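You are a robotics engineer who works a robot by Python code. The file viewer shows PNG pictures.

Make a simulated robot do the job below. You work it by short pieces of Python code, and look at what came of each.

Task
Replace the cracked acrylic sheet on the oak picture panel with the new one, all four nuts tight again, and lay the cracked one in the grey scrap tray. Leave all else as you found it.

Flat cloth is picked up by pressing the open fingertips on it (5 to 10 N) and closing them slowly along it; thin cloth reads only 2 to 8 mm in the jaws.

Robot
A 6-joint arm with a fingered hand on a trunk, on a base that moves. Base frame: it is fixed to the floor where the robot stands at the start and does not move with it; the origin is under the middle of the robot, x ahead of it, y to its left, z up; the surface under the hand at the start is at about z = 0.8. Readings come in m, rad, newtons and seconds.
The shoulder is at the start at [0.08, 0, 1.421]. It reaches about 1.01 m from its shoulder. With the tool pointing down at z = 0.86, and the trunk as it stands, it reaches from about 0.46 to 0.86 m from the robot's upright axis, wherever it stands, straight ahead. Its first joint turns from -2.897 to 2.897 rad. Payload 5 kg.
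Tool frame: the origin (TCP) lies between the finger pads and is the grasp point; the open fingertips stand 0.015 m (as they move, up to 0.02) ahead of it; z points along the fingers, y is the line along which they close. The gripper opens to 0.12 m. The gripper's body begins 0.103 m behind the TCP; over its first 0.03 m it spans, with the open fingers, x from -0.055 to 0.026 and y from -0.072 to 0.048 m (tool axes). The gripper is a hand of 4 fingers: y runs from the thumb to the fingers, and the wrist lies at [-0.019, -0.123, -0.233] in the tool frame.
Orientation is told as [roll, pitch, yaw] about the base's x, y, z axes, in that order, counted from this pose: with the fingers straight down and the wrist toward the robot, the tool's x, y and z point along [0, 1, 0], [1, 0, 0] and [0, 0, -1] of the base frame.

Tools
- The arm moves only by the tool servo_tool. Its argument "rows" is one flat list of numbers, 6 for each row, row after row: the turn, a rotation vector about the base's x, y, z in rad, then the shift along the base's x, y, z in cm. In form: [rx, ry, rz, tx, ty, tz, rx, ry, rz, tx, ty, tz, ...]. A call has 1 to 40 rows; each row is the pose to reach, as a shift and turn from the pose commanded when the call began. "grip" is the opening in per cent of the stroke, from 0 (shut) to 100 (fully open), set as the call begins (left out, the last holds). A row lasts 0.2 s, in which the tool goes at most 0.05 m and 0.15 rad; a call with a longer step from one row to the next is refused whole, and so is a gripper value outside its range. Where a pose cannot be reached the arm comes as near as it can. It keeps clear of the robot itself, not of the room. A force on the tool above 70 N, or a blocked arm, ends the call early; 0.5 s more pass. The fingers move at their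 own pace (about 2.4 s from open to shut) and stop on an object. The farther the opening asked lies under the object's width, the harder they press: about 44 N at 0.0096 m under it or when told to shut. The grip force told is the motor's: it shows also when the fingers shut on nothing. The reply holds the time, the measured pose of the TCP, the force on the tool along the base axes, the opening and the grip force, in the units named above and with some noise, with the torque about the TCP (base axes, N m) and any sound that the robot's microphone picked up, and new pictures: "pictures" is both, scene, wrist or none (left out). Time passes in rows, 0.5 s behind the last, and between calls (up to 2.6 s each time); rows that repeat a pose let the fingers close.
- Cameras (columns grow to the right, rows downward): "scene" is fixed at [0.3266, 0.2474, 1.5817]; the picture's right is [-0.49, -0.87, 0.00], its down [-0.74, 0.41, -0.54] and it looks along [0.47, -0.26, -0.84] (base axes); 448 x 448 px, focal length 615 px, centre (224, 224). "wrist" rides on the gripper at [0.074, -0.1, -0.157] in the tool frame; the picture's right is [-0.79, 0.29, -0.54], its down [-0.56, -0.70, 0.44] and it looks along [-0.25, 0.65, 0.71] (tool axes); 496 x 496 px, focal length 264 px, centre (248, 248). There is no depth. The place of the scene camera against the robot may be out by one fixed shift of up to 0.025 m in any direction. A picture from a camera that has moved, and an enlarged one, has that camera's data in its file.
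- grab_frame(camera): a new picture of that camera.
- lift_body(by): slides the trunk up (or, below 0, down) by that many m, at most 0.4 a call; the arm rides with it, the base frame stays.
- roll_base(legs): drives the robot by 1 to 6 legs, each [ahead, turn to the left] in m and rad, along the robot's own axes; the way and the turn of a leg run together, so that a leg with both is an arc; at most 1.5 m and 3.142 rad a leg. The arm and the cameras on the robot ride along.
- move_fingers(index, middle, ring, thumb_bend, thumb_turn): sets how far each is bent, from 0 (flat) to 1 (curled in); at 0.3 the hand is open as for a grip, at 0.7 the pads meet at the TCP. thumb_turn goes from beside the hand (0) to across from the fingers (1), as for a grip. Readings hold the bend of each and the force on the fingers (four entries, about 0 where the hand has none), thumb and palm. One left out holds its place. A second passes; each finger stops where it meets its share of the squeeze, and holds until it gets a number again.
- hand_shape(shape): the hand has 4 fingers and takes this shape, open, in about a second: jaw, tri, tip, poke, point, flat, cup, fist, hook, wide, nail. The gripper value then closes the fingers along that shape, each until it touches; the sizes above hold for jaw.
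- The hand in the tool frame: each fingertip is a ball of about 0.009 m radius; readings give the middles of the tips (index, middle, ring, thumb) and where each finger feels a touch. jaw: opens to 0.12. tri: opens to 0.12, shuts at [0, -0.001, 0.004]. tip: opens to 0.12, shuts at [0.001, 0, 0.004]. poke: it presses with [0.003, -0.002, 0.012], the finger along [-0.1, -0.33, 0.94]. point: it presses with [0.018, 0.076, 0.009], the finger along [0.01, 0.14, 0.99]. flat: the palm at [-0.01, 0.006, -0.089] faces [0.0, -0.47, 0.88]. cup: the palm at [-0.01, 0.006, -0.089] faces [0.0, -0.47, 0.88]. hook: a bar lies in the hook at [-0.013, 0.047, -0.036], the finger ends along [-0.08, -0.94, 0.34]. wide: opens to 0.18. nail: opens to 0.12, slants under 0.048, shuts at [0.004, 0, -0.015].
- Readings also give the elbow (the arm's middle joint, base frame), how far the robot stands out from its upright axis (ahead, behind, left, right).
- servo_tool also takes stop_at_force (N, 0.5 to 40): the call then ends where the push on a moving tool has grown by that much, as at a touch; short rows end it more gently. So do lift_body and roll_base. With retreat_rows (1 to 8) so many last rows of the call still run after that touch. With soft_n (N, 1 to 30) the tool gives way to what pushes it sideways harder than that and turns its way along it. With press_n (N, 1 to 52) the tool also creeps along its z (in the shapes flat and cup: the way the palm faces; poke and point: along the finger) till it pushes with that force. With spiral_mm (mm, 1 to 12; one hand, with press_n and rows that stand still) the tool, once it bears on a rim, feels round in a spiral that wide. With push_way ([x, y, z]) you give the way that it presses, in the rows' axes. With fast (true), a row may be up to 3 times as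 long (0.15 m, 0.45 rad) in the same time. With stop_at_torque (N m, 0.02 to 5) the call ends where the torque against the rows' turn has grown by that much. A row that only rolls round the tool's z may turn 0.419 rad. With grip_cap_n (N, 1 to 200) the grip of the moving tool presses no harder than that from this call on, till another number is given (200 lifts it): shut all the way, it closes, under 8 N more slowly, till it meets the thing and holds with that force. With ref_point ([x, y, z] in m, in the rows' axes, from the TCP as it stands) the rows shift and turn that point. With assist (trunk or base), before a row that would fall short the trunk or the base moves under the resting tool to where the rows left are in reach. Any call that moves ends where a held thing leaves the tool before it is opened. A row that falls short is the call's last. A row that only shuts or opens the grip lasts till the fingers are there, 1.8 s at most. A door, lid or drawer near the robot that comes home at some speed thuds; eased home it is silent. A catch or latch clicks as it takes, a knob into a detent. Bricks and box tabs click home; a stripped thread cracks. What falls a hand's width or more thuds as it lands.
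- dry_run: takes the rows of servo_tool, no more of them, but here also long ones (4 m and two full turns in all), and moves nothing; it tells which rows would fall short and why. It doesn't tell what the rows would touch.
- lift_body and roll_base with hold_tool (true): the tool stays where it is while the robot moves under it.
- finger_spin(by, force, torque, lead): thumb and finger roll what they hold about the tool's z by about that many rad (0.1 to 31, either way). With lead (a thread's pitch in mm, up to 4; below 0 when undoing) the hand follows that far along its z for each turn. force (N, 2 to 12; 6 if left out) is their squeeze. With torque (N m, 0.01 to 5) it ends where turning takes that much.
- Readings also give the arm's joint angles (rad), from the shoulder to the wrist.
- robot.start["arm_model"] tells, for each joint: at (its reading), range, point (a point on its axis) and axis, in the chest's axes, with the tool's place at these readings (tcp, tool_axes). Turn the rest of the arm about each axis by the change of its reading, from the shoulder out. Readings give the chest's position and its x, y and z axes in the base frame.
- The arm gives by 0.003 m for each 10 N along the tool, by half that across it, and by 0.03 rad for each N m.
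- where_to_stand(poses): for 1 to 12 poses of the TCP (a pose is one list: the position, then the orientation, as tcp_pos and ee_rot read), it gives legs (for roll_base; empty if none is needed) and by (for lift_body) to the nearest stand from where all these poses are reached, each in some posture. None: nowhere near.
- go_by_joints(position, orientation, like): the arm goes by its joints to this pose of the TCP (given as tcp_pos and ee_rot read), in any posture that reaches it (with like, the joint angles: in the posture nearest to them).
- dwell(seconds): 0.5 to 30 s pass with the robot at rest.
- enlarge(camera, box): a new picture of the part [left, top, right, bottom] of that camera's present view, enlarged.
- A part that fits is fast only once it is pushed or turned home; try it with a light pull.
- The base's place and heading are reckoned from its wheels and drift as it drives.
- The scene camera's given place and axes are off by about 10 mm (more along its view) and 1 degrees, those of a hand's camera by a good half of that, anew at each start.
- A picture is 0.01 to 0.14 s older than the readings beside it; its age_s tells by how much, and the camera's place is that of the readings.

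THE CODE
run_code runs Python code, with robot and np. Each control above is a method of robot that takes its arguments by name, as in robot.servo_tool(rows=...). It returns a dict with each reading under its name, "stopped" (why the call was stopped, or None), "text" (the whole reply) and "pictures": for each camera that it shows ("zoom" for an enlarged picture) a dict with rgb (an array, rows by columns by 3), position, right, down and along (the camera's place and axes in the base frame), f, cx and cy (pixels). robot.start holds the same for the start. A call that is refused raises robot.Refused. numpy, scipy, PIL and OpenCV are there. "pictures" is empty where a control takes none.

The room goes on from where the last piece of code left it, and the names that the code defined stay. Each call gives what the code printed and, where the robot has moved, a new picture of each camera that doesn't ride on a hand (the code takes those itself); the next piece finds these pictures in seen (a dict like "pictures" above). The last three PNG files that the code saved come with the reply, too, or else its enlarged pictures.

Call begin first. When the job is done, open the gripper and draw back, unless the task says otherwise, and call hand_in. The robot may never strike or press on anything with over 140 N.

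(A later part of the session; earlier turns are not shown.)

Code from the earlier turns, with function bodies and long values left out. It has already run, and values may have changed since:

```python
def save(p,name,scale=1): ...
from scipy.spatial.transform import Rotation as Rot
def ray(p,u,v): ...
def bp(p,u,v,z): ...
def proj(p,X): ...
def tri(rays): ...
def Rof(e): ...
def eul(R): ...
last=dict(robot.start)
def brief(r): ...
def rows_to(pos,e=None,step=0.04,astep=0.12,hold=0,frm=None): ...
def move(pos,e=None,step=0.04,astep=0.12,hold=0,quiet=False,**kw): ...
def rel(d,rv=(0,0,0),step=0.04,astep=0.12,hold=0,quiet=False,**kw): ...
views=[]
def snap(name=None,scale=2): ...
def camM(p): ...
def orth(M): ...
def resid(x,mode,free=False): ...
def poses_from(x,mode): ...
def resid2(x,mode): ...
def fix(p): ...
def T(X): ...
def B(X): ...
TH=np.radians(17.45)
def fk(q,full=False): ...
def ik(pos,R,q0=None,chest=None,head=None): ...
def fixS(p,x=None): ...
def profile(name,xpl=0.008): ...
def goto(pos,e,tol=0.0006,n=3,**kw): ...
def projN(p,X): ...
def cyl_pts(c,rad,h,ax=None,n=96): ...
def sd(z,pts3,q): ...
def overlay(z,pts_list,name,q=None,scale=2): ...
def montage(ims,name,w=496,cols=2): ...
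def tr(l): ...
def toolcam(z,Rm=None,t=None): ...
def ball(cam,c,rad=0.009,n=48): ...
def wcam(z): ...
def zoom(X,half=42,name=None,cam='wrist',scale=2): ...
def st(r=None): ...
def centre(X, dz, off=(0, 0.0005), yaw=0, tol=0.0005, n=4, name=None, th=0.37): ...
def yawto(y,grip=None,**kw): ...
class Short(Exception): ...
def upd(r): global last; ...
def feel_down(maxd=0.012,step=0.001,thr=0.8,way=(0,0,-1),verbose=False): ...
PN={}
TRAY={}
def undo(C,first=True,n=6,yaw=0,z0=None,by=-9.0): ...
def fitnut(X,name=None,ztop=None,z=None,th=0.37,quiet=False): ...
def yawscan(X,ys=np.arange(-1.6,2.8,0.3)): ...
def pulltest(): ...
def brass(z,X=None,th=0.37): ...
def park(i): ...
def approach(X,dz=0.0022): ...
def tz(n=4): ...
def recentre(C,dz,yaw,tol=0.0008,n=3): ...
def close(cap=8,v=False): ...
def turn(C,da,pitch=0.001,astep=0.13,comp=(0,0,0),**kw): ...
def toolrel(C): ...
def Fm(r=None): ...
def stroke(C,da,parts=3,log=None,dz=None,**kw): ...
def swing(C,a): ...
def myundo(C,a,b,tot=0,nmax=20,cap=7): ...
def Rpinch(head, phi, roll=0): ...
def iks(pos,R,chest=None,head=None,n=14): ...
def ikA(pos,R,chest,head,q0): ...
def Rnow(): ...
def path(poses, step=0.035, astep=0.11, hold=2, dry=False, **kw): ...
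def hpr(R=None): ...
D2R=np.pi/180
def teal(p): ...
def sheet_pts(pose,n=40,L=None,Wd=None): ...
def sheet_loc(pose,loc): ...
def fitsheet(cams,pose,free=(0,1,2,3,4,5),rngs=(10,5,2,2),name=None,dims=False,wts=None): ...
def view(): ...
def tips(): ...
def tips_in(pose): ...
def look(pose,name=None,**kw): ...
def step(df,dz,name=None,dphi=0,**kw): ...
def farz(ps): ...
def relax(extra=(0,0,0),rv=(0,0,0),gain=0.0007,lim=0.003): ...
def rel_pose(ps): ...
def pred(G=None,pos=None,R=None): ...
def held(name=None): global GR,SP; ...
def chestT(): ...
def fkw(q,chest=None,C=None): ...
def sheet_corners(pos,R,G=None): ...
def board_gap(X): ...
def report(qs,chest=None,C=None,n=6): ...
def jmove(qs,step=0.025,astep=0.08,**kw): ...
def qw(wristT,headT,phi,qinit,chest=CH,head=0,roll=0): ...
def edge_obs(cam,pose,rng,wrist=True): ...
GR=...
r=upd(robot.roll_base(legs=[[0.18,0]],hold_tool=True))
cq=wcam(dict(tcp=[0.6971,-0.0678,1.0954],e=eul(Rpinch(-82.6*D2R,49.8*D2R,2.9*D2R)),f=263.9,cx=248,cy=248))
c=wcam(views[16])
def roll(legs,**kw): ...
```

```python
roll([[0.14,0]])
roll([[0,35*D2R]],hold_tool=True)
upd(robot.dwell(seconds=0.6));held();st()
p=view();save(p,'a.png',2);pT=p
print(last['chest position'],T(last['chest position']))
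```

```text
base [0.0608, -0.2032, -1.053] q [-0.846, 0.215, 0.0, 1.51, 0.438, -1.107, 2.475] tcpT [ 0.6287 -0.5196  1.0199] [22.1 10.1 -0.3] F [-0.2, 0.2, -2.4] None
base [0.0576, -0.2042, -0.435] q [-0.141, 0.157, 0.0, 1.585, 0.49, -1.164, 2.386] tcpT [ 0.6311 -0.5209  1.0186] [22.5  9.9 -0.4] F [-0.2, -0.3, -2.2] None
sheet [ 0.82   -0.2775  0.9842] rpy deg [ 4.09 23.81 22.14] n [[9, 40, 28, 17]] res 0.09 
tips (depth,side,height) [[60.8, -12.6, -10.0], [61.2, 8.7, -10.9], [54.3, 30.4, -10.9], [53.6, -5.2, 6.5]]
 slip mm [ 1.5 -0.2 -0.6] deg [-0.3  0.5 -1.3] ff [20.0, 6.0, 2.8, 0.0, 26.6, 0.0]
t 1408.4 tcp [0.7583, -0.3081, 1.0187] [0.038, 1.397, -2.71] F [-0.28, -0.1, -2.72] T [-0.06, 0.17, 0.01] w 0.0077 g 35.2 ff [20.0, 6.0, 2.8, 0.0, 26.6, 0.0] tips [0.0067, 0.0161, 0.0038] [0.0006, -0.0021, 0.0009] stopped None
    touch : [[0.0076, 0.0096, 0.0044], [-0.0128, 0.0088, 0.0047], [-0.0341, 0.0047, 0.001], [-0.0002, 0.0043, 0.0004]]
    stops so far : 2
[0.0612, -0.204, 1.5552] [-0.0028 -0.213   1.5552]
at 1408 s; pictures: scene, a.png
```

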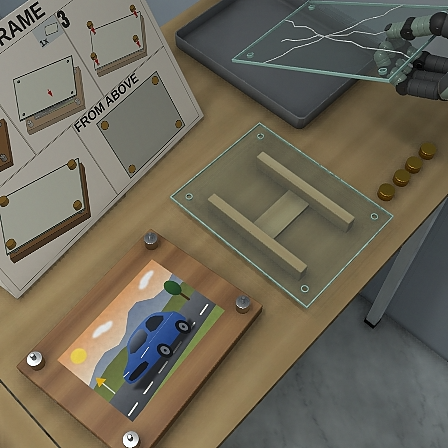

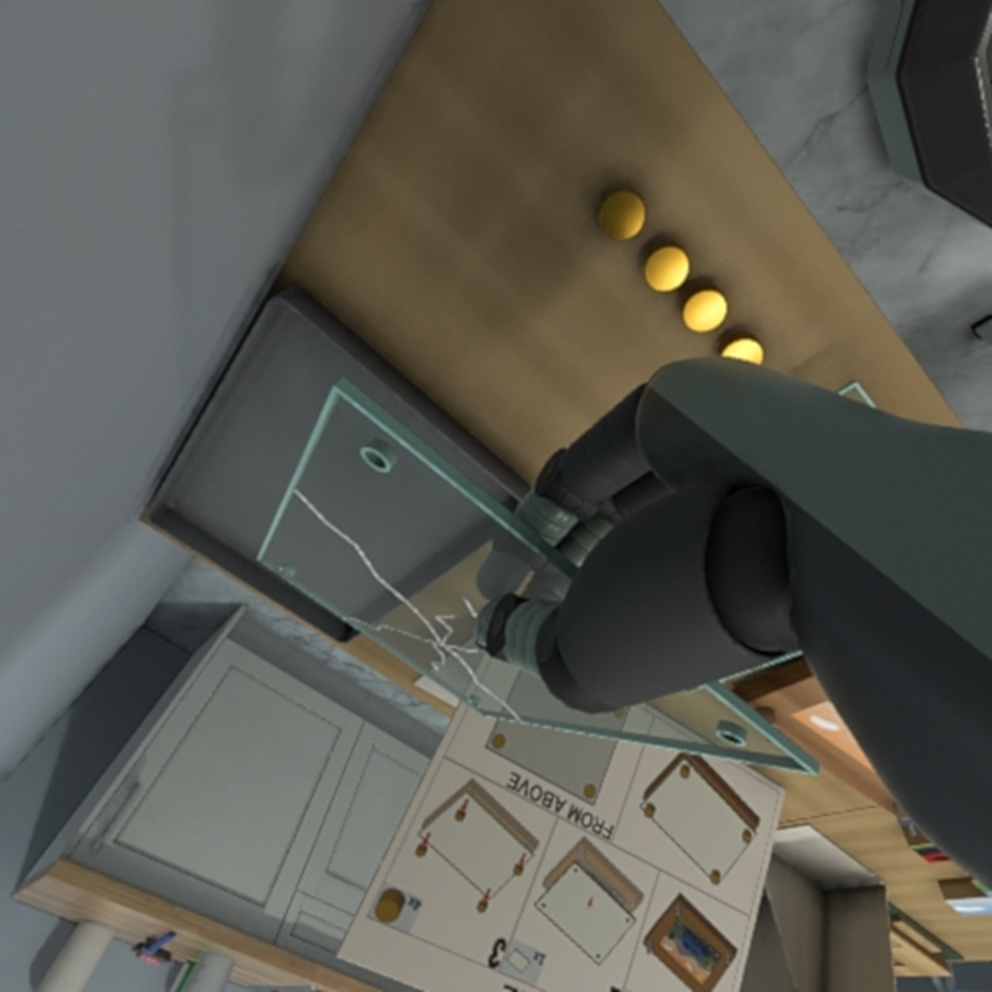

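```python
for i,(u,v) in enumerate([(621,214),(667,268),(705,310)]): print(T(bp(pT,u/2,v/2,0.8155))[:2],T(PN[i])[:2])
for n,(u,v) in dict(NR=(286,287),FR=(146,516),FL=(345,641)).items(): print(n,T(bp(pT,u/2,v/2,0.828))[:2],T(TRAY[n])[:2])
print('wall',[T(bp(pT,u/2,v/2,0.802))[:2] for u,v in [(437,0),(283,270)]])
ch=np.array(last['chest position']);hd=last['robot x, y, heading'][2]
for tgt,phi in [([0.80,-0.574,0.96],5),([0.81,-0.574,0.88],7),([0.76,-0.574,0.88],25),([0.745,-0.574,0.85],45),([0.745,-0.574,0.84],60)]:
    out=[]
    for cz in (1.45,1.38,1.3,1.22):
        q,e=ik(B(tgt),Rpinch(TH,phi*D2R),None,[ch[0],ch[1],cz],hd);out.append((q[[3,5,6]].round(2).tolist(),float(round(e,3))))
    print(tgt,phi,out)
```

```text
[ 0.5364 -0.5695] [ 0.5415 -0.5598]
[ 0.5369 -0.5297] [ 0.5415 -0.521 ]
[ 0.5365 -0.4955] [ 0.541  -0.4868]
NR [ 0.7063 -0.6931] [ 0.7172 -0.6775]
FR [ 1.0121 -0.7   ] [ 1.0138 -0.6861]
FL [ 1.0091 -0.4685] [ 1.016  -0.4556]
wall [array([ 0.5367, -0.7049]), array([ 0.7144, -0.7066])]
[0.8, -0.574, 0.96] 5 [([1.02, -0.89, 2.47], 0.0), ([1.22, -1.07, 2.58], 0.0), ([1.37, -1.26, 2.66], 0.0), ([1.47, -1.42, 2.73], 0.0)]
[0.81, -0.574, 0.88] 7 [([0.55, -0.62, 2.26], 0.0), ([0.93, -0.87, 2.48], 0.0), ([1.17, -1.09, 2.6], 0.0), ([1.32, -1.27, 2.68], 0.0)]
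[0.76, -0.574, 0.88] 25 [([0.85, -1.08, 2.58], 0.0), ([1.08, -1.29, 2.64], 0.0), ([1.26, -1.49, 2.69], 0.0), ([1.37, -1.67, 2.73], 0.0)]
[0.745, -0.574, 0.85] 45 [([0.21, -1.06, 2.67], 0.006), ([0.68, -1.42, 2.7], 0.0), ([0.92, -1.66, 2.71], 0.0), ([1.05, -1.85, 2.72], 0.0)]
[0.745, -0.574, 0.84] 60 [([0.21, -1.18, 2.75], 0.043), ([0.21, -1.34, 2.75], 0.024), ([0.21, -1.5, 2.74], 0.008), ([0.43, -1.76, 2.73], 0.0)]
at 1408 s; pictures: none, as the robot has not moved
```

```python
def tool_for(far,head,tilt,roll=0,G=None):
    # tool pose that puts the middle of the sheet's far edge at 'far'
    G=GR if G is None else G
    Rs=Rot.from_euler('xyz',[roll,tilt,head]).as_matrix();c=np.array(far)-Rs@[0.13,0,0]
    R=Rs@G[1].T;return c-R@G[0],R
HT=TH-0.8*D2R
path([tool_for(B([0.93,-0.575,0.92]),HT,20*D2R)],step=0.02,astep=0.05)
upd(robot.lift_body(by=1.31-last['chest position'][2],hold_tool=True));st()
held()
path([tool_for(B([0.988,-0.580,0.86]),HT,20*D2R)],step=0.015,astep=0.05)
held()
p=view();pT=p
rim=np.array([B([u,v,0.828]) for u,v in [(a,b) for a in np.linspace(0.710,1.012,25) for b in (-0.697,-0.463)]+[(a,b) for b in np.linspace(-0.697,-0.463,25) for a in (0.710,1.012)]])
overlay(p,[rim],'a.png');print(T(sheet_corners(last['tcp_pos'],Rnow())))
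```

```text
tcp [0.875, -0.3294, 0.9943] head/phi/roll [17.7  6.  -4.1] q [-0.195, 0.433, 0.0, 1.068, 0.504, -0.81, 2.325] F [ 0.23 -0.17 -2.65] None
t 1414.5 tcp [0.8765, -0.3293, 0.9954] [0.588, 1.442, -2.236] F [0.2, 0.5, -3.0] T [-0.03, 0.16, -0.02] w 0.0078 g 34.8 ff [20.0, 6.7, 2.5, 0.0, 26.9, 0.0] tips [0.0067, 0.0161, 0.0038] [-0.0004, -0.0013, 0.0012] stopped None
    touch : [[0.008, 0.0105, 0.005], [-0.0132, 0.0082, 0.0055], [-0.0349, 0.0053, 0.0017], [-0.0002, 0.0048, 0.0002]]
    stops so far : 2
sheet [ 0.9414 -0.3057  0.9641] rpy deg [-0.98 21.14 15.7 ] n [[9, 40, 0, 17]] res 0.09 
tips (depth,side,height) [[62.4, -12.7, -9.8], [62.6, 8.6, -10.5], [58.2, 29.0, -10.8], [55.3, -4.7, 5.8]]
 slip mm [ 0.7  1.5 -1.7] deg [-1.3  0.6 -1. ] ff [20.0, 6.7, 2.5, 0.0, 26.9, 0.0]
tcp [0.9329, -0.317, 0.9333] head/phi/roll [18.7  5.1 -3.3] q [-0.229, 0.6, 0.0, 1.316, 0.391, -1.169, 2.56] F [ 0.48  0.   -2.27] None
sheet [ 0.9983 -0.292   0.9034] rpy deg [-0.06 19.87 16.62] n [[8, 40, 0, 17]] res 0.1 
tips (depth,side,height) [[62.1, -12.8, -9.7], [62.2, 8.6, -10.4], [57.8, 29.0, -10.8], [55.0, -4.7, 5.9]]
 slip mm [ 0.1 -0.1  0.4] deg [0.2 0.1 0. ] ff [20.2, 6.4, 3.0, 0.0, 27.4, 0.0]
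[[ 0.9885 -0.4797  0.8591]
 [ 0.9857 -0.6797  0.8593]
 [ 0.744  -0.4762  0.9475]
 [ 0.7412 -0.6762  0.9477]]
at 1416 s; pictures: scene, a.png
```

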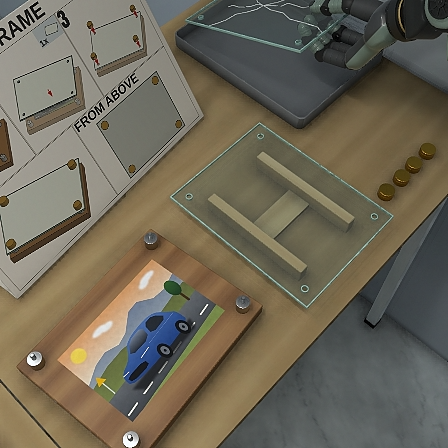

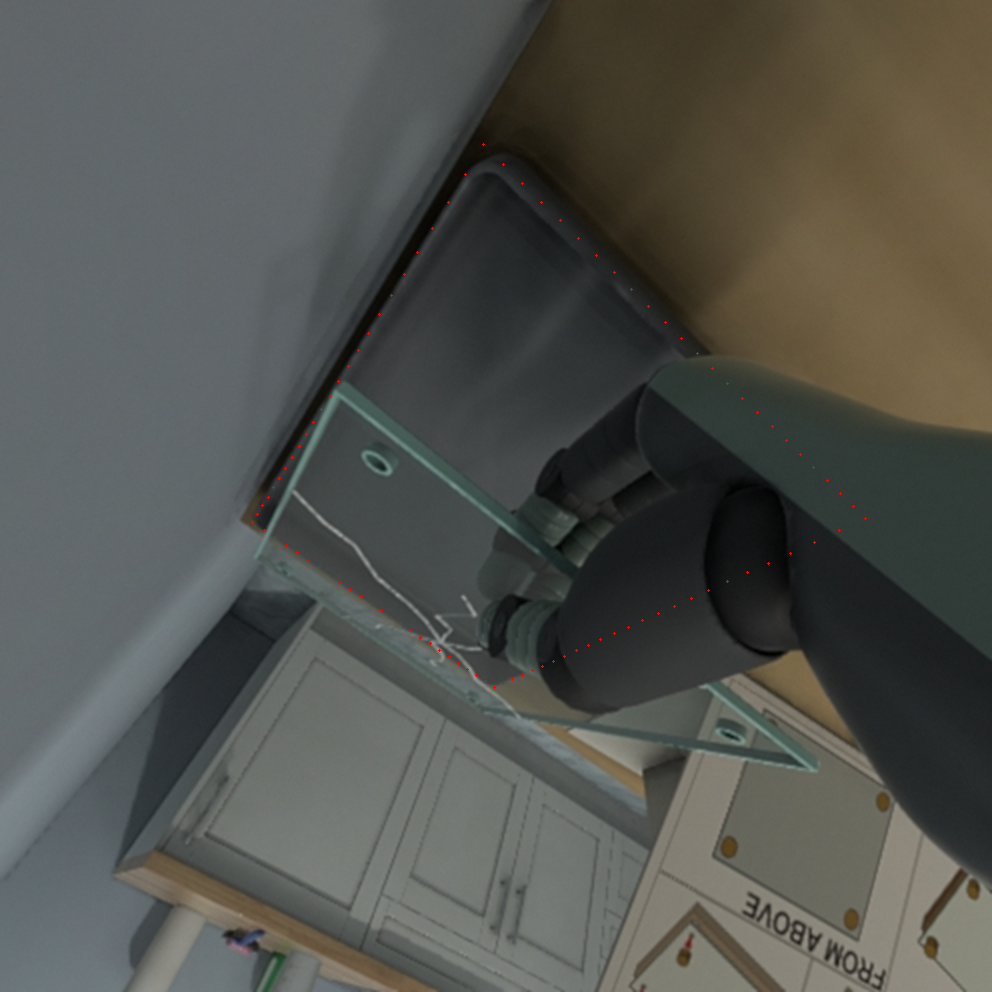

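```python
hv=np.array([np.cos(HT),np.sin(HT),0]);xv=Rpinch(HT,0)[:,0]
rel(hv*0.005+[0,0,-0.02],step=0.006,hold=3,quiet=True);print(Fm(),last['wrist_torque'])
rel([0,0,-0.022],step=0.005,hold=3,quiet=True);print(Fm(),last['wrist_torque']);held()
print(T(sheet_corners(last['tcp_pos'],Rnow())))
for i in range(9):
    f=step(0,-0.003);print(last['wrist_torque'])
    if f[2]>-1.7 or np.linalg.norm(f[:2])>2: break
held();print(T(sheet_corners(last['tcp_pos'],Rnow())))
overlay(view(),[rim],'a.png')
```

```text
[ 0.33  0.13 -2.76] [-0.09, 0.17, 0.01]
[ 0.02 -0.27 -2.38] [-0.08, 0.17, 0.01]
sheet [ 1.007  -0.289   0.8609] rpy deg [ 0.39 18.56 16.98] n [[8, 40, 24, 17]] res 0.07 
tips (depth,side,height) [[59.3, -12.7, -9.7], [59.5, 8.6, -10.5], [55.2, 29.1, -10.8], [52.5, -4.5, 6.1]]
 slip mm [-0.1 -0.9  2.9] deg [ 1.3 -0.2  0.3] ff [20.2, 6.2, 3.0, 0.0, 27.3, 0.1]
[[ 0.9983 -0.4787  0.8202]
 [ 0.9962 -0.6787  0.8189]
 [ 0.7518 -0.4767  0.903 ]
 [ 0.7498 -0.6767  0.9017]]
F along 0.3 side -0.0 z -2.6 [20.1, 6.3, 3.0, 0.0, 27.1, 0.1] [0.9378, -0.3142, 0.8891] [18.7  5.1 -3.3] 1.196 -1.051
[-0.1, 0.15, 0.01]
F along 0.1 side -0.5 z -2.7 [20.2, 6.3, 3.0, 0.1, 27.2, 0.0] [0.9392, -0.315, 0.8846] [18.6  5.1 -3.3] 1.187 -1.042
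[-0.06, 0.2, 0.01]
F along -0.0 side -0.0 z -2.8 [20.3, 6.3, 3.0, 0.1, 27.4, 0.0] [0.9381, -0.3155, 0.8824] [18.8  5.1 -3.3] 1.183 -1.037
[-0.01, 0.19, 0.0]
F along -0.2 side -0.0 z -2.4 [20.2, 6.3, 3.0, 0.1, 27.3, 0.0] [0.9383, -0.3165, 0.8789] [18.6  5.1 -3.4] 1.175 -1.03
[-0.05, 0.15, -0.04]
F along 0.1 side 0.5 z -2.8 [19.7, 6.1, 3.2, 0.0, 27.0, 0.1] [0.9382, -0.315, 0.8766] [18.7  5.  -3.3] 1.166 -1.019
[-0.07, 0.12, -0.02]
F along 1.0 side -0.1 z 1.9 [19.2, 11.2, 3.3, 0.0, 26.8, 0.0] [0.9391, -0.3149, 0.8752] [18.7  5.4 -3.3] 1.155 -1.021
[-0.16, 0.41, 0.04]
sheet [ 1.0066 -0.2891  0.8479] rpy deg [-0.05 17.64 16.74] n [[9, 39, 0, 17]] res 0.06 
tips (depth,side,height) [[60.3, -12.8, -10.2], [60.4, 8.5, -10.9], [56.1, 28.9, -11.1], [53.9, -4.8, 5.7]]
 slip mm [ 0.2 -2.3 -0.8] deg [ 1.2  0.2 -0.4] ff [19.2, 11.2, 3.3, 0.0, 26.8, 0.0]
[[ 0.9987 -0.4792  0.8084]
 [ 0.9962 -0.6791  0.8086]
 [ 0.7509 -0.4761  0.8872]
 [ 0.7485 -0.6761  0.8873]]
at 1425 s; pictures: scene, a.png
```

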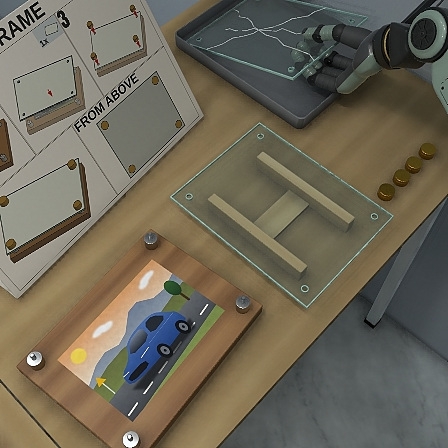

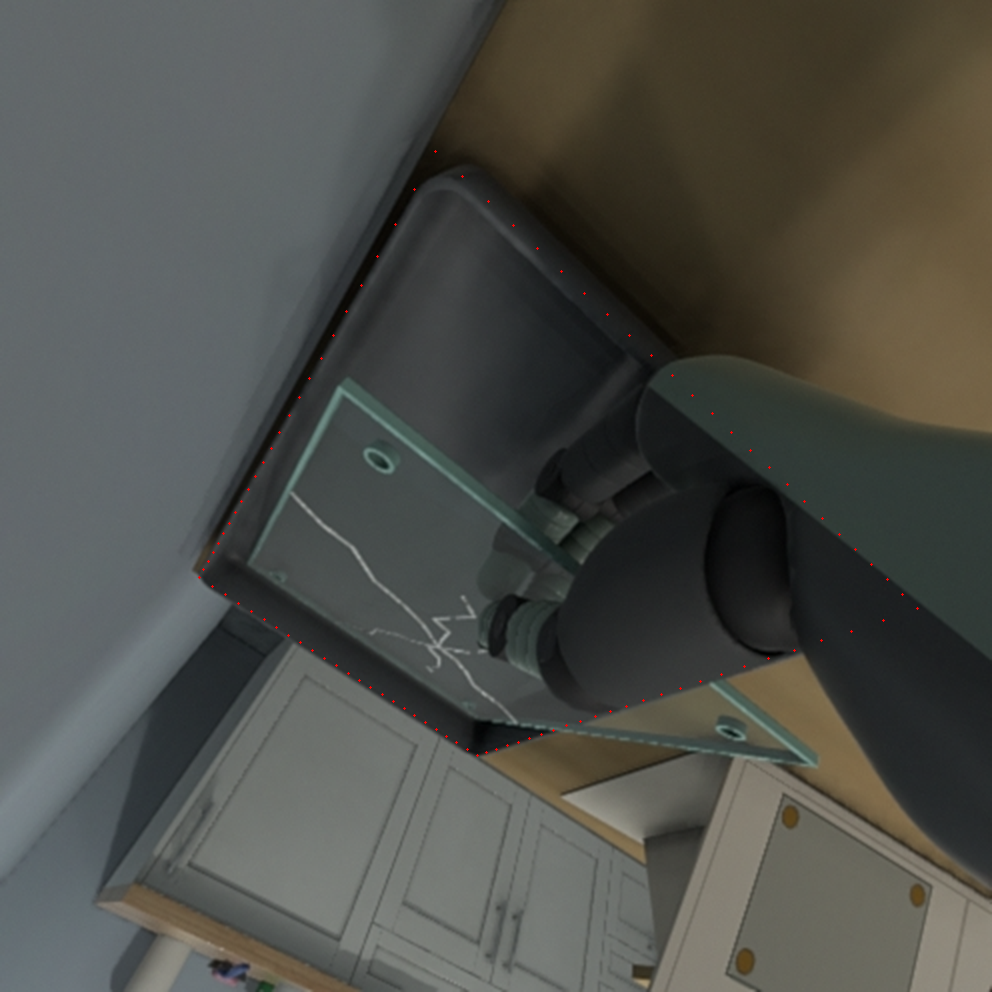

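```python
step(0,0.003,dphi=3);step(0,0.001,dphi=4);print(last['wrist_torque'])
SP=look(pred())
step(0,0.002,dphi=4,grip_cap_n=6);SP=look(SP)
rel([0,0,0.002],hold=5,grip=16,quiet=True);st();SP=look(SP)
def corners(ps): return T(sheet_loc(ps,[[.13,.1,0],[.13,-.1,0],[-.13,.1,0],[-.13,-.1,0]]))
print(corners(SP))
overlay(view(),[rim,sheet_pts(SP)[0]],'a.png')
```

```text
F along -0.5 side 0.1 z -2.3 [18.7, 6.0, 3.3, 0.0, 26.0, 0.1] [0.9375, -0.3156, 0.8779] [18.7  7.9 -3.3] 1.162 -1.077
F along -0.0 side -0.4 z -1.8 [17.9, 5.8, 3.6, 0.0, 25.4, 0.1] [0.939, -0.3153, 0.8788] [18.6 11.9 -3.5] 1.143 -1.148
[-0.08, 0.0, 0.0]
sheet [ 1.0061 -0.2892  0.8509] rpy deg [-0.04 17.81 17.1 ] n [[23, 38, 0, 15]] res 0.07 
tips (depth,side,height) [[58.7, -12.9, -10.6], [58.9, 8.4, -11.3], [53.2, 30.3, -10.4], [54.2, -4.7, 6.0]]
F along -0.3 side -0.3 z -1.5 [2.7, 0.2, 0.6, 0.0, 2.0, 0.1] [0.9386, -0.3137, 0.8794] [18.8 15.9 -3.3] 1.122 -1.222
sheet [ 1.0061 -0.2876  0.8506] rpy deg [-0.05 18.59 17.04] n [[25, 39, 0, 15]] res 0.08 
tips (depth,side,height) [[57.4, -14.1, -10.6], [57.8, 7.7, -11.6], [52.7, 30.3, -11.8], [54.8, -4.8, 8.3]]
t 1430.4 tcp [0.9385, -0.3152, 0.882] [0.196, 1.285, -2.607] F [0.0, 0.06, -1.64] T [-0.02, 0.01, 0.01] w 0.0199 g 0.1 ff [0.8, 0.3, 0.4, 0.0, 0.0, 0.1] tips [0.0088, 0.0228, 0.0041] [0.0009, -0.0089, 0.0022] stopped None
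    touch : [[0.0087, 0.0149, 0.0052], None, [-0.036, 0.0122, 0.0012], None]
    stops so far : 2
sheet [ 1.0063 -0.2892  0.8485] rpy deg [ 0.06 17.35 17.31] n [[21, 39, 4, 14]] res 0.08 
tips (depth,side,height) [[55.7, -14.8, -11.7], [55.3, 7.8, -12.2], [51.5, 29.7, -12.2], [52.8, -4.9, 19.3]]
[[ 0.9977 -0.4779  0.8099]
 [ 0.9971 -0.6779  0.8097]
 [ 0.7495 -0.4773  0.8874]
 [ 0.749  -0.6773  0.8872]]
at 1430 s; pictures: scene, a.png
```

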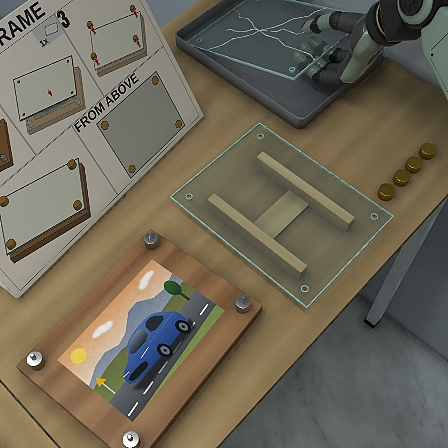

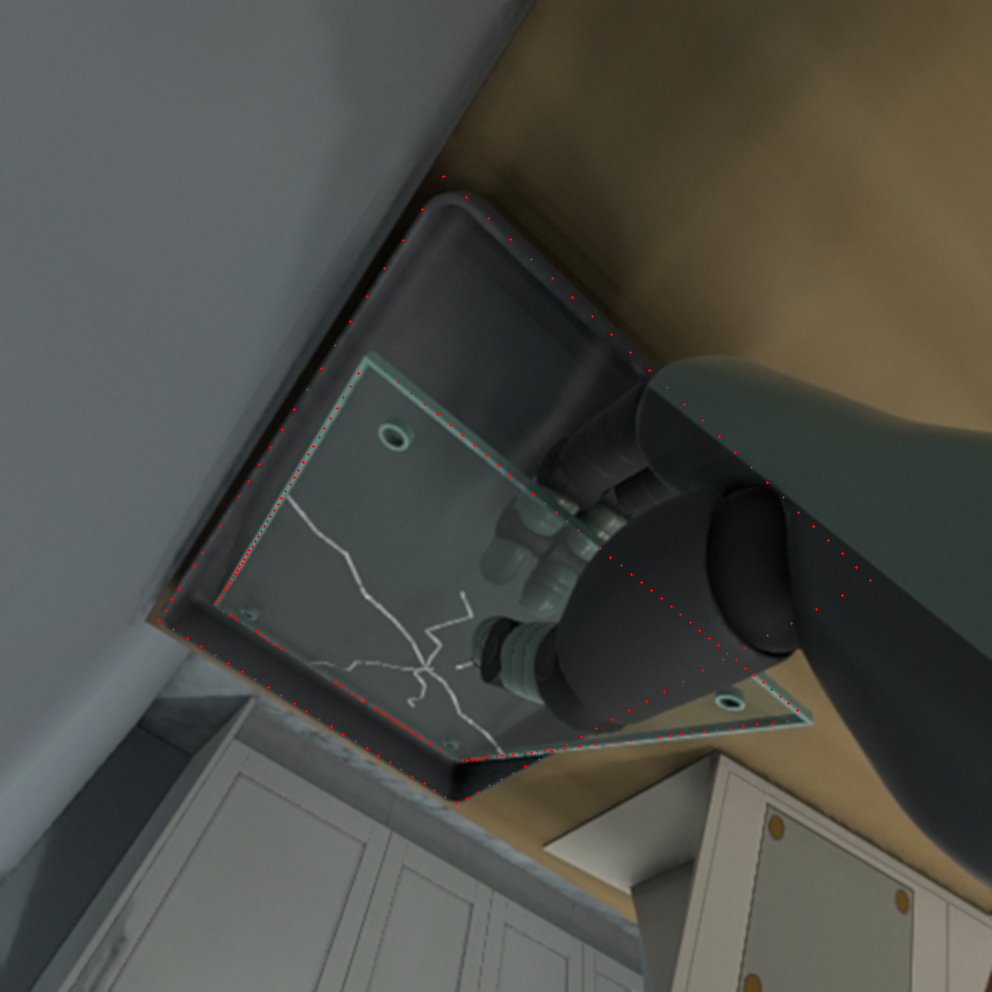

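```python
for i in range(5):
    f=step(-0.008,0.003,dphi=4);SP=look(SP);c=corners(SP);print('  far u',c[:2,0],'near u',c[2:,0],'near z',c[2:,2],'v',c[:,1])
    if np.linalg.norm(f)>3 or c[:2,0].min()<0.986: break
overlay(view(),[rim,sheet_pts(SP)[0]],'a.png');print(T(tips()))
```

```text
F along -0.3 side 0.2 z -1.6 [0.4, 1.0, 0.0, 0.0, 0.1, 0.1] [0.9308, -0.3175, 0.8857] [18.7 20.  -3.3] 1.136 -1.318
sheet [ 0.9991 -0.2917  0.852 ] rpy deg [ 0.14 19.11 16.95] n [[27, 40, 7, 14]] res 0.14 
tips (depth,side,height) [[54.8, -13.9, -12.7], [54.6, 8.1, -11.7], [49.5, 29.4, -13.5], [52.5, -5.0, 16.9]]
  far u [0.9894 0.9876] near u [0.7438 0.7419] near z [0.8948 0.8944] v [-0.4789 -0.6789 -0.4768 -0.6768]
F along 0.0 side 0.4 z -1.7 [0.8, 0.7, 0.0, 0.0, 0.0, 0.1] [0.923, -0.3193, 0.8876] [18.7 24.1 -3.4] 1.136 -1.4
sheet [ 0.992  -0.2927  0.8533] rpy deg [-0.1  20.28 17.25] n [[32, 40, 26, 14]] res 0.09 
tips (depth,side,height) [[53.3, -14.6, -12.6], [51.0, 7.2, -11.7], [47.4, 29.3, -14.7], [51.7, -5.2, 15.4]]
  far u [0.9808 0.9802] near u [0.7369 0.7364] near z [0.8982 0.8985] v [-0.4771 -0.6771 -0.4762 -0.6762]
[[ 0.7823 -0.591   0.868 ]
 [ 0.7804 -0.5692  0.8696]
 [ 0.7761 -0.5472  0.8681]
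 [ 0.7904 -0.5816  0.8949]]
at 1434 s; pictures: scene, a.png
```

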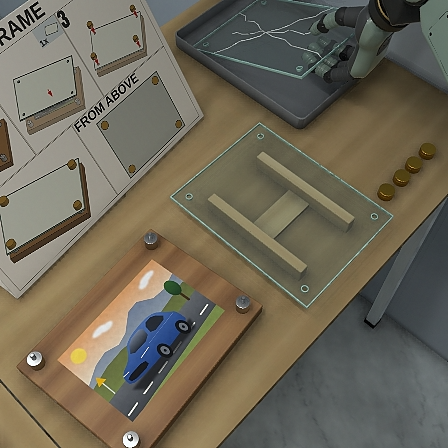

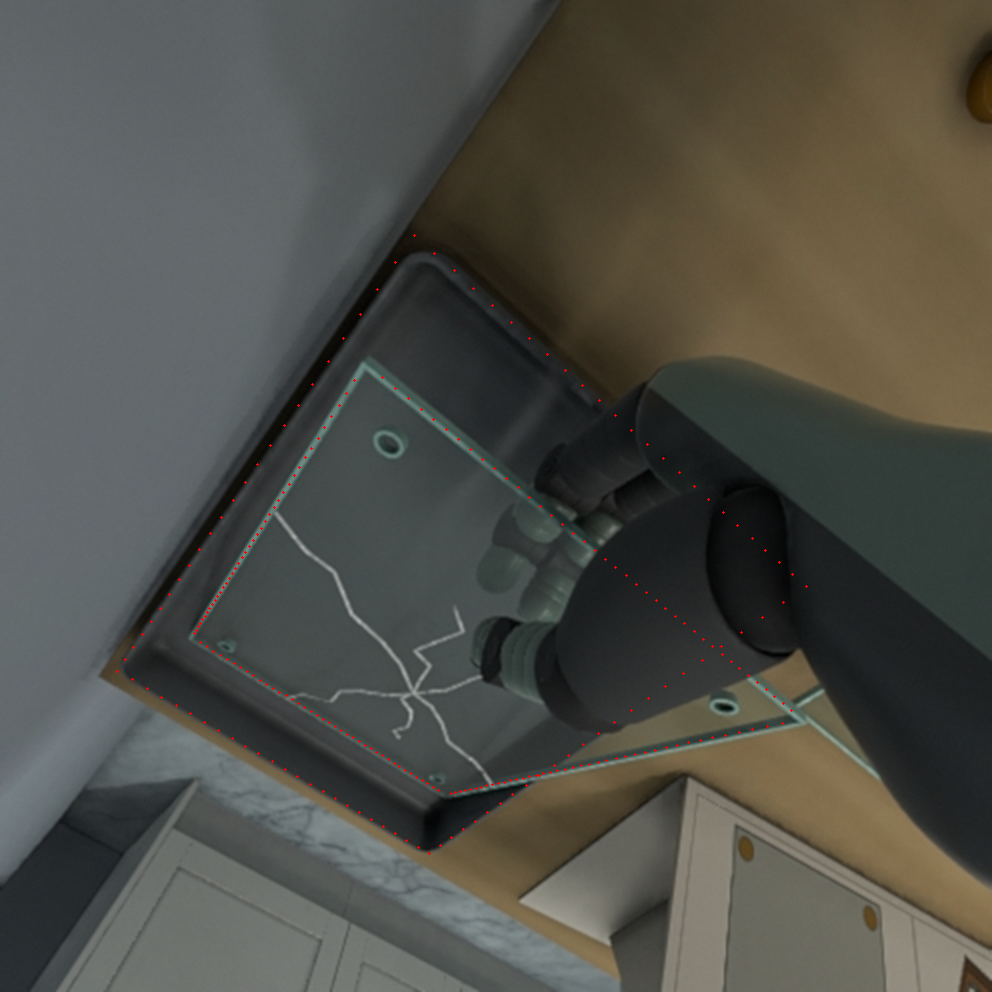

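```python
def finger_line(ty):
    s_=(ty-0.011)/0.058
    return np.array([[0.036,-0.087],[0.044+0.027*s_+0.003*4*s_*(1-s_),-0.037-0.010*s_],[0.026+0.046*s_,-0.012-0.001*s_],[ty,0.005]])
def clear(pos=None,R=None,ty=None):
    pos=np.array(last['tcp_pos'] if pos is None else pos);R=Rnow() if R is None else R;ty=last['fingertips'][1][1] if ty is None else ty
    L=finger_line(ty);pts=np.concatenate([np.linspace(a,b,12) for a,b in zip(L[:-1],L[1:])])
    Wd=T(np.c_[np.full(len(pts),-0.014),pts]@R.T+pos)
    du=np.clip(abs(Wd[:,0]-0.711)-0.005,0,None);dz=np.clip(Wd[:,2]-0.833,0,None)
    return round(float(np.hypot(du,dz).min()-0.0115),4),round(float(Wd[:,2].min()-0.0115-0.807),4),Wd[-1,[0,2]].round(3)
def show():
    global SP
    SP=look(SP);c=corners(SP);print('  far u',c[:2,0],'near u',c[2:,0],'near z',c[2:,2],'v',c[:,1],'clear rim,floor,tip',clear());return c
f=step(0.014,0.0,dphi=5);c=show()
f=step(0.003,0.002,dphi=6);c=show()
for g,dz in [(30,0.004),(45,0.004)]:
    rel([0,0,dz],hold=4,grip=g,quiet=True);print(Fm(),last['finger forces']);c=show()
overlay(view(),[rim,sheet_pts(SP)[0]],'a.png');print(T(tips()),last['joint angles'])
```

```text
F along 0.1 side 0.3 z -1.7 [1.4, 0.0, 0.0, 0.0, 0.0, 0.0] [0.9375, -0.3161, 0.8875] [18.7 29.2 -3.4] 0.981 -1.424
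sheet [ 1.0076 -0.2893  0.852 ] rpy deg [ 0.81 20.   17.63] n [[37, 40, 8, 12]] res 0.1 
tips (depth,side,height) [[48.4, -13.2, -10.1], [49.7, 8.6, -12.5], [44.2, 29.7, -13.8], [51.1, -4.4, 16.3]]
  far u [0.9968 0.9965] near u [0.7525 0.7521] near z [0.8978 0.8951] v [-0.4777 -0.6777 -0.4785 -0.6785] clear rim,floor,tip (0.0279, 0.0443, array([0.794, 0.868]))
F along 0.2 side 0.0 z -1.5 [1.4, 0.0, 0.0, 0.0, 0.0, 0.0] [0.94, -0.3145, 0.8901] [18.7 34.9 -3.5] 0.846 -1.464
sheet [ 1.0074 -0.288   0.8555] rpy deg [-0.08 21.04 17.6 ] n [[40, 40, 30, 12]] res 0.08 
tips (depth,side,height) [[50.5, -15.2, -12.3], [50.8, 8.2, -14.0], [45.1, 29.3, -14.6], [54.4, -5.1, 14.5]]
  far u [0.9957 0.9963] near u [0.753  0.7536] near z [0.902  0.9023] v [-0.4765 -0.6765 -0.4772 -0.6772] clear rim,floor,tip (0.035, 0.0516, array([0.795, 0.871]))
[-0.24  0.05 -1.44] [1.1, 0.2, 0.1, 0.1, 0.0, 0.1]
sheet [ 1.0044 -0.2884  0.8529] rpy deg [-0.04 19.73 17.79] n [[22, 40, 33, 12]] res 0.09 
tips (depth,side,height) [[47.9, -15.1, -13.9], [46.8, 7.5, -13.1], [42.3, 29.4, -15.8], [59.4, -2.5, 40.2]]
  far u [0.9935 0.9947] near u [0.7488 0.75  ] near z [0.8967 0.8968] v [-0.4756 -0.6756 -0.4771 -0.6771] clear rim,floor,tip (0.0325, 0.0495, array([0.79 , 0.868]))
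[-0.07 -0.2  -1.25] [1.1, 0.1, 0.1, 0.1, 0.1, 0.0]
sheet [ 1.0043 -0.2895  0.8516] rpy deg [-0.   18.95 17.95] n [[18, 40, 20, 12]] res 0.07 
tips (depth,side,height) [[43.8, -14.9, -15.7], [44.1, 6.9, -15.3], [38.3, 28.6, -15.5], [62.0, -2.0, 56.4]]
  far u [0.9933 0.9951] near u [0.7474 0.7492] near z [0.8938 0.8938] v [-0.4763 -0.6763 -0.4785 -0.6785] clear rim,floor,tip (0.0324, 0.0467, array([0.785, 0.865]))
[[ 0.7848 -0.5931  0.8648]
 [ 0.785  -0.5713  0.8651]
 [ 0.7793 -0.5496  0.8668]
 [ 0.8253 -0.5798  0.9271]] [-0.307, 0.923, 0.0, 0.862, 0.105, -1.482, 2.648]
at 1440 s; pictures: scene, a.png
```

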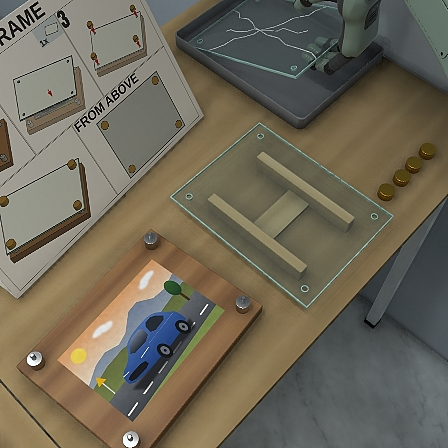

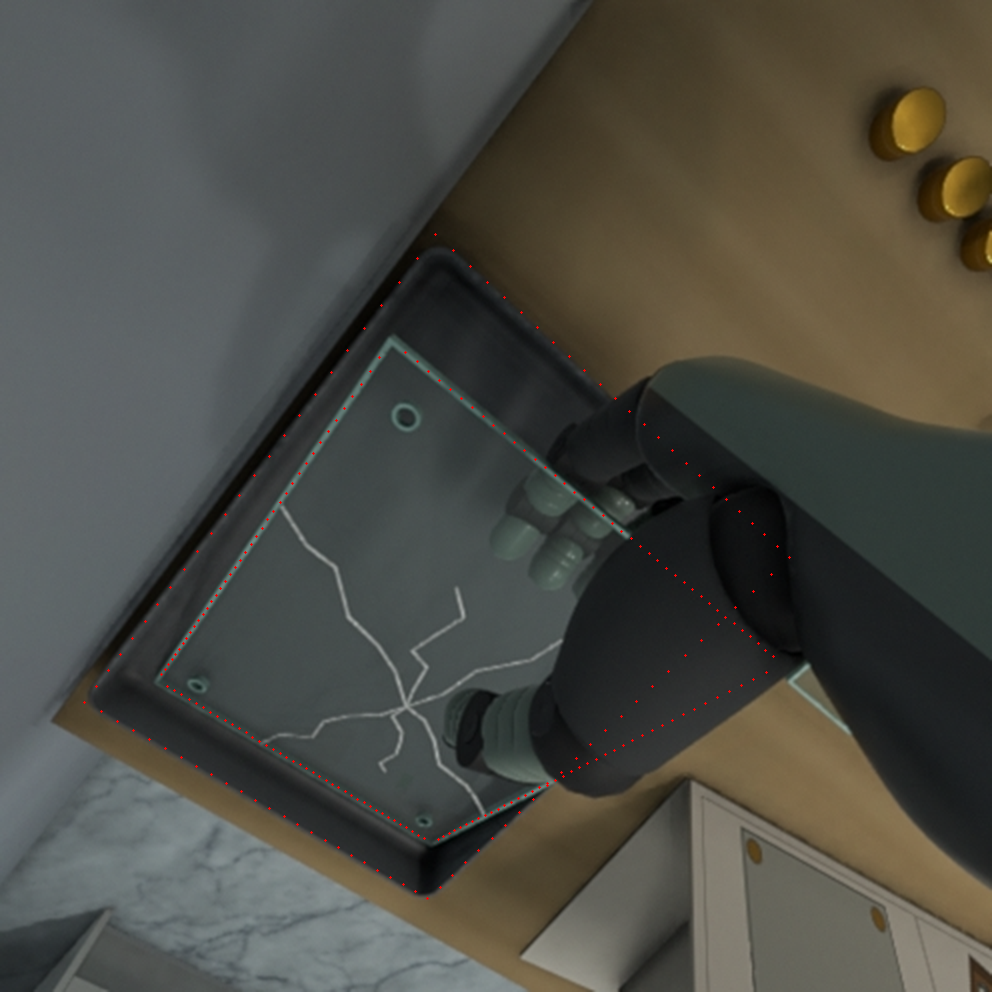

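```python
for g,df,dz,dp in [(62,0.004,-0.002,4),(80,0.005,-0.002,3),(100,0.006,-0.002,0)]:
    rv=-Rpinch(np.radians(hpr()[0]),0)[:,0]*dp*D2R
    rel(hv*df+[0,0,dz],rv,step=0.003,astep=0.025,hold=4,grip=g,quiet=True);print(Fm(),last['finger forces'],hpr(),last['joint angles']);c=show()
    if Fm()[2]>-0.5: break
overlay(view(),[rim,sheet_pts(SP)[0]],'a.png');print(T(tips()))
```

```text
[-0.02 -0.09 -1.24] [1.1, 0.1, 0.0, 0.1, 0.0, 0.0] [18.9 38.9 -3.4] [-0.321, 1.012, 0.0, 0.698, 0.072, -1.473, 2.653]
sheet [ 1.0076 -0.2883  0.8499] rpy deg [-0.22 18.38 17.81] n [[14, 40, 24, 12]] res 0.08 
tips (depth,side,height) [[40.1, -15.7, -23.7], [38.1, 8.0, -25.5], [33.6, 28.7, -25.9], [70.4, 0.0, 62.6]]
  far u [0.9974 0.9989] near u [0.7506 0.7522] near z [0.8906 0.8913] v [-0.4764 -0.6764 -0.478  -0.678 ] clear rim,floor,tip (0.0301, 0.0358, array([0.78 , 0.854]))
[-0.73 -0.1  -1.24] [1.3, 0.0, 0.0, 0.0, 0.0, 0.1] [19.  41.9 -3.2] [-0.33, 1.119, 0.0, 0.483, 0.051, -1.412, 2.656]
sheet [ 1.0142 -0.2849  0.8473] rpy deg [-0.11 16.76 18.13] n [[13, 40, 31, 13]] res 0.07 
tips (depth,side,height) [[29.0, -15.6, -29.9], [28.2, 6.7, -30.9], [22.8, 27.5, -30.8], [75.0, -0.0, 74.7]]
  far u [1.0053 1.0077] near u [0.7563 0.7588] near z [0.8846 0.885 ] v [-0.4745 -0.6745 -0.4774 -0.6774] clear rim,floor,tip (0.0301, 0.0287, array([0.776, 0.847]))
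[-0.83 -0.68 -1.15] [1.5, 0.0, 0.0, 0.0, 0.0, 0.0] [18.8 41.9 -3.4] [-0.333, 1.187, 0.0, 0.333, 0.051, -1.33, 2.655]
sheet [ 1.0257 -0.2805  0.8442] rpy deg [-0.21 15.77 17.87] n [[13, 40, 21, 12]] res 0.08 
tips (depth,side,height) [[22.2, -16.4, -30.8], [16.0, 5.0, -40.5], [10.4, 24.9, -40.5], [74.8, -1.2, 86.7]]
  far u [1.0187 1.0203] near u [0.7684 0.7701] near z [0.8792 0.8799] v [-0.4743 -0.6743 -0.4761 -0.6761] clear rim,floor,tip (0.027, 0.0175, array([0.774, 0.836]))
[[ 0.7824 -0.5925  0.8439]
 [ 0.7736 -0.5712  0.8361]
 [ 0.7681 -0.5513  0.8377]
 [ 0.8648 -0.5763  0.9426]]
at 1445 s; pictures: scene, a.png
```

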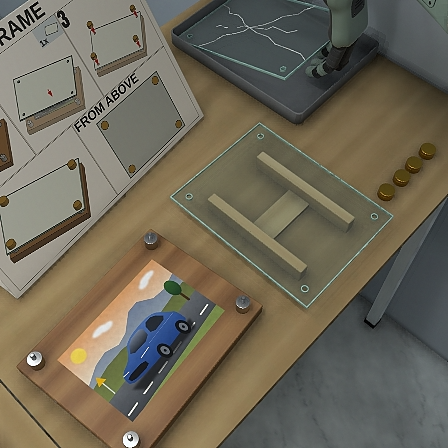

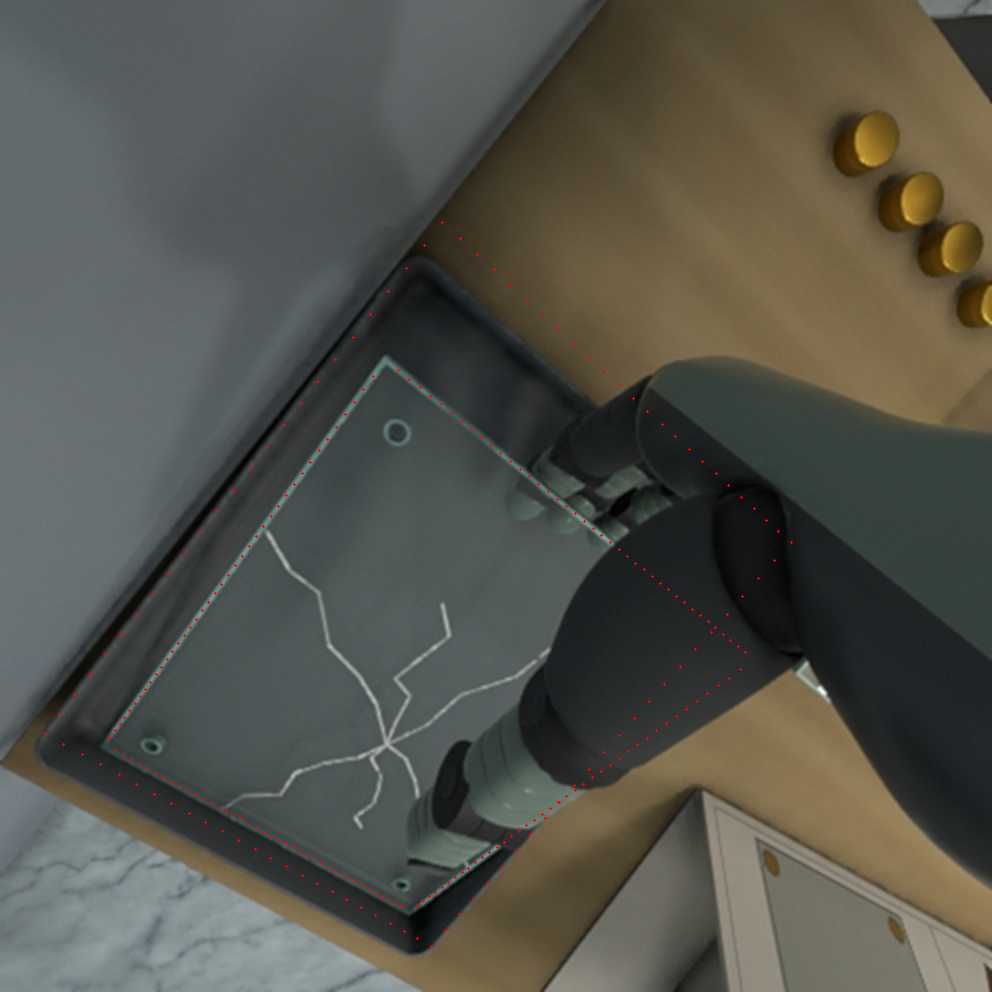

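```python
RIMU=0.725
def clear(pos=None,R=None,ty=None):
    pos=np.array(last['tcp_pos'] if pos is None else pos);R=Rnow() if R is None else R;ty=last['fingertips'][1][1] if ty is None else ty
    L=finger_line(ty);pts=np.concatenate([np.linspace(a,b,12) for a,b in zip(L[:-1],L[1:])])
    Wd=T(np.c_[np.full(len(pts),-0.014),pts]@R.T+pos)
    du=np.clip(abs(Wd[:,0]-RIMU)-0.005,0,None);dz=np.clip(Wd[:,2]-0.833,0,None)
    return round(float(np.hypot(du,dz).min()-0.0115),4),round(float(Wd[:,2].min()-0.0115-0.807),4),Wd[-1,[0,2]].round(3)
print(clear())
for df,dz in [(-0.005,-0.002),(-0.005,-0.002),(-0.004,0.0)]:
    print('pred',clear(np.array(last['tcp_pos'])+hv*df+[0,0,dz]))
    f=step(df,dz);c=show()
    if f[2]>-0.5: break
overlay(view(),[sheet_pts(SP)[0]],'a.png');print(T(tips()))
```

```text
(0.0174, 0.0175, array([0.774, 0.836]))
pred (0.0125, 0.0155, array([0.769, 0.834]))
F along -0.6 side -0.1 z -0.9 [1.0, 0.0, 0.0, 0.0, 0.1, 0.1] [0.9477, -0.3118, 0.8888] [18.8 41.9 -3.4] 0.452 -1.391
sheet [ 1.0249 -0.2811  0.841 ] rpy deg [-0.24 14.4  17.91] n [[12, 40, 24, 13]] res 0.06 
tips (depth,side,height) [[17.0, -15.9, -28.1], [9.6, 5.0, -38.3], [4.0, 24.9, -38.1], [71.4, -1.3, 87.5]]
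  far u [1.0185 1.0203] near u [0.7666 0.7685] near z [0.8729 0.8737] v [-0.4745 -0.6745 -0.4766 -0.6765] clear rim,floor,tip (0.0114, 0.0152, array([0.768, 0.834]))
pred (0.0065, 0.0132, array([0.763, 0.832]))
F along -0.9 side -0.2 z -0.9 [1.0, 0.0, 0.0, 0.0, 0.1, 0.0] [0.9438, -0.3139, 0.888] [18.9 41.9 -3.4] 0.522 -1.426
sheet [ 1.0254 -0.2813  0.8378] rpy deg [-0.11 12.37 18.  ] n [[14, 40, 20, 13]] res 0.07 
tips (depth,side,height) [[9.6, -16.1, -24.1], [3.2, 4.5, -32.7], [-2.5, 24.4, -32.3], [69.4, -1.5, 90.8]]
  far u [1.0198 1.0218] near u [0.7659 0.7679] near z [0.8654 0.8658] v [-0.4746 -0.6746 -0.4771 -0.6771] clear rim,floor,tip (0.0078, 0.0144, array([0.763, 0.833]))
pred (0.005, 0.0144, array([0.759, 0.833]))
F along -0.7 side 0.3 z -0.7 [1.4, 0.1, 0.1, 0.0, 0.0, 0.0] [0.9404, -0.3145, 0.8871] [18.9 42.  -3.3] 0.581 -1.456
sheet [ 1.0273 -0.2803  0.834 ] rpy deg [-0.18 10.88 18.  ] n [[15, 40, 28, 13]] res 0.08 
tips (depth,side,height) [[2.3, -17.0, -18.1], [-3.7, 4.7, -27.5], [-9.3, 24.6, -27.0], [65.9, -1.5, 94.2]]
  far u [1.0226 1.0246] near u [0.7673 0.7693] near z [0.8582 0.8588] v [-0.4742 -0.6742 -0.4767 -0.6767] clear rim,floor,tip (0.0048, 0.0135, array([0.76 , 0.832]))
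[[ 0.7673 -0.5938  0.8403]
 [ 0.7594 -0.5721  0.8322]
 [ 0.7538 -0.5523  0.8337]
 [ 0.8508 -0.5771  0.9386]]
at 1449 s; pictures: scene, a.png
```

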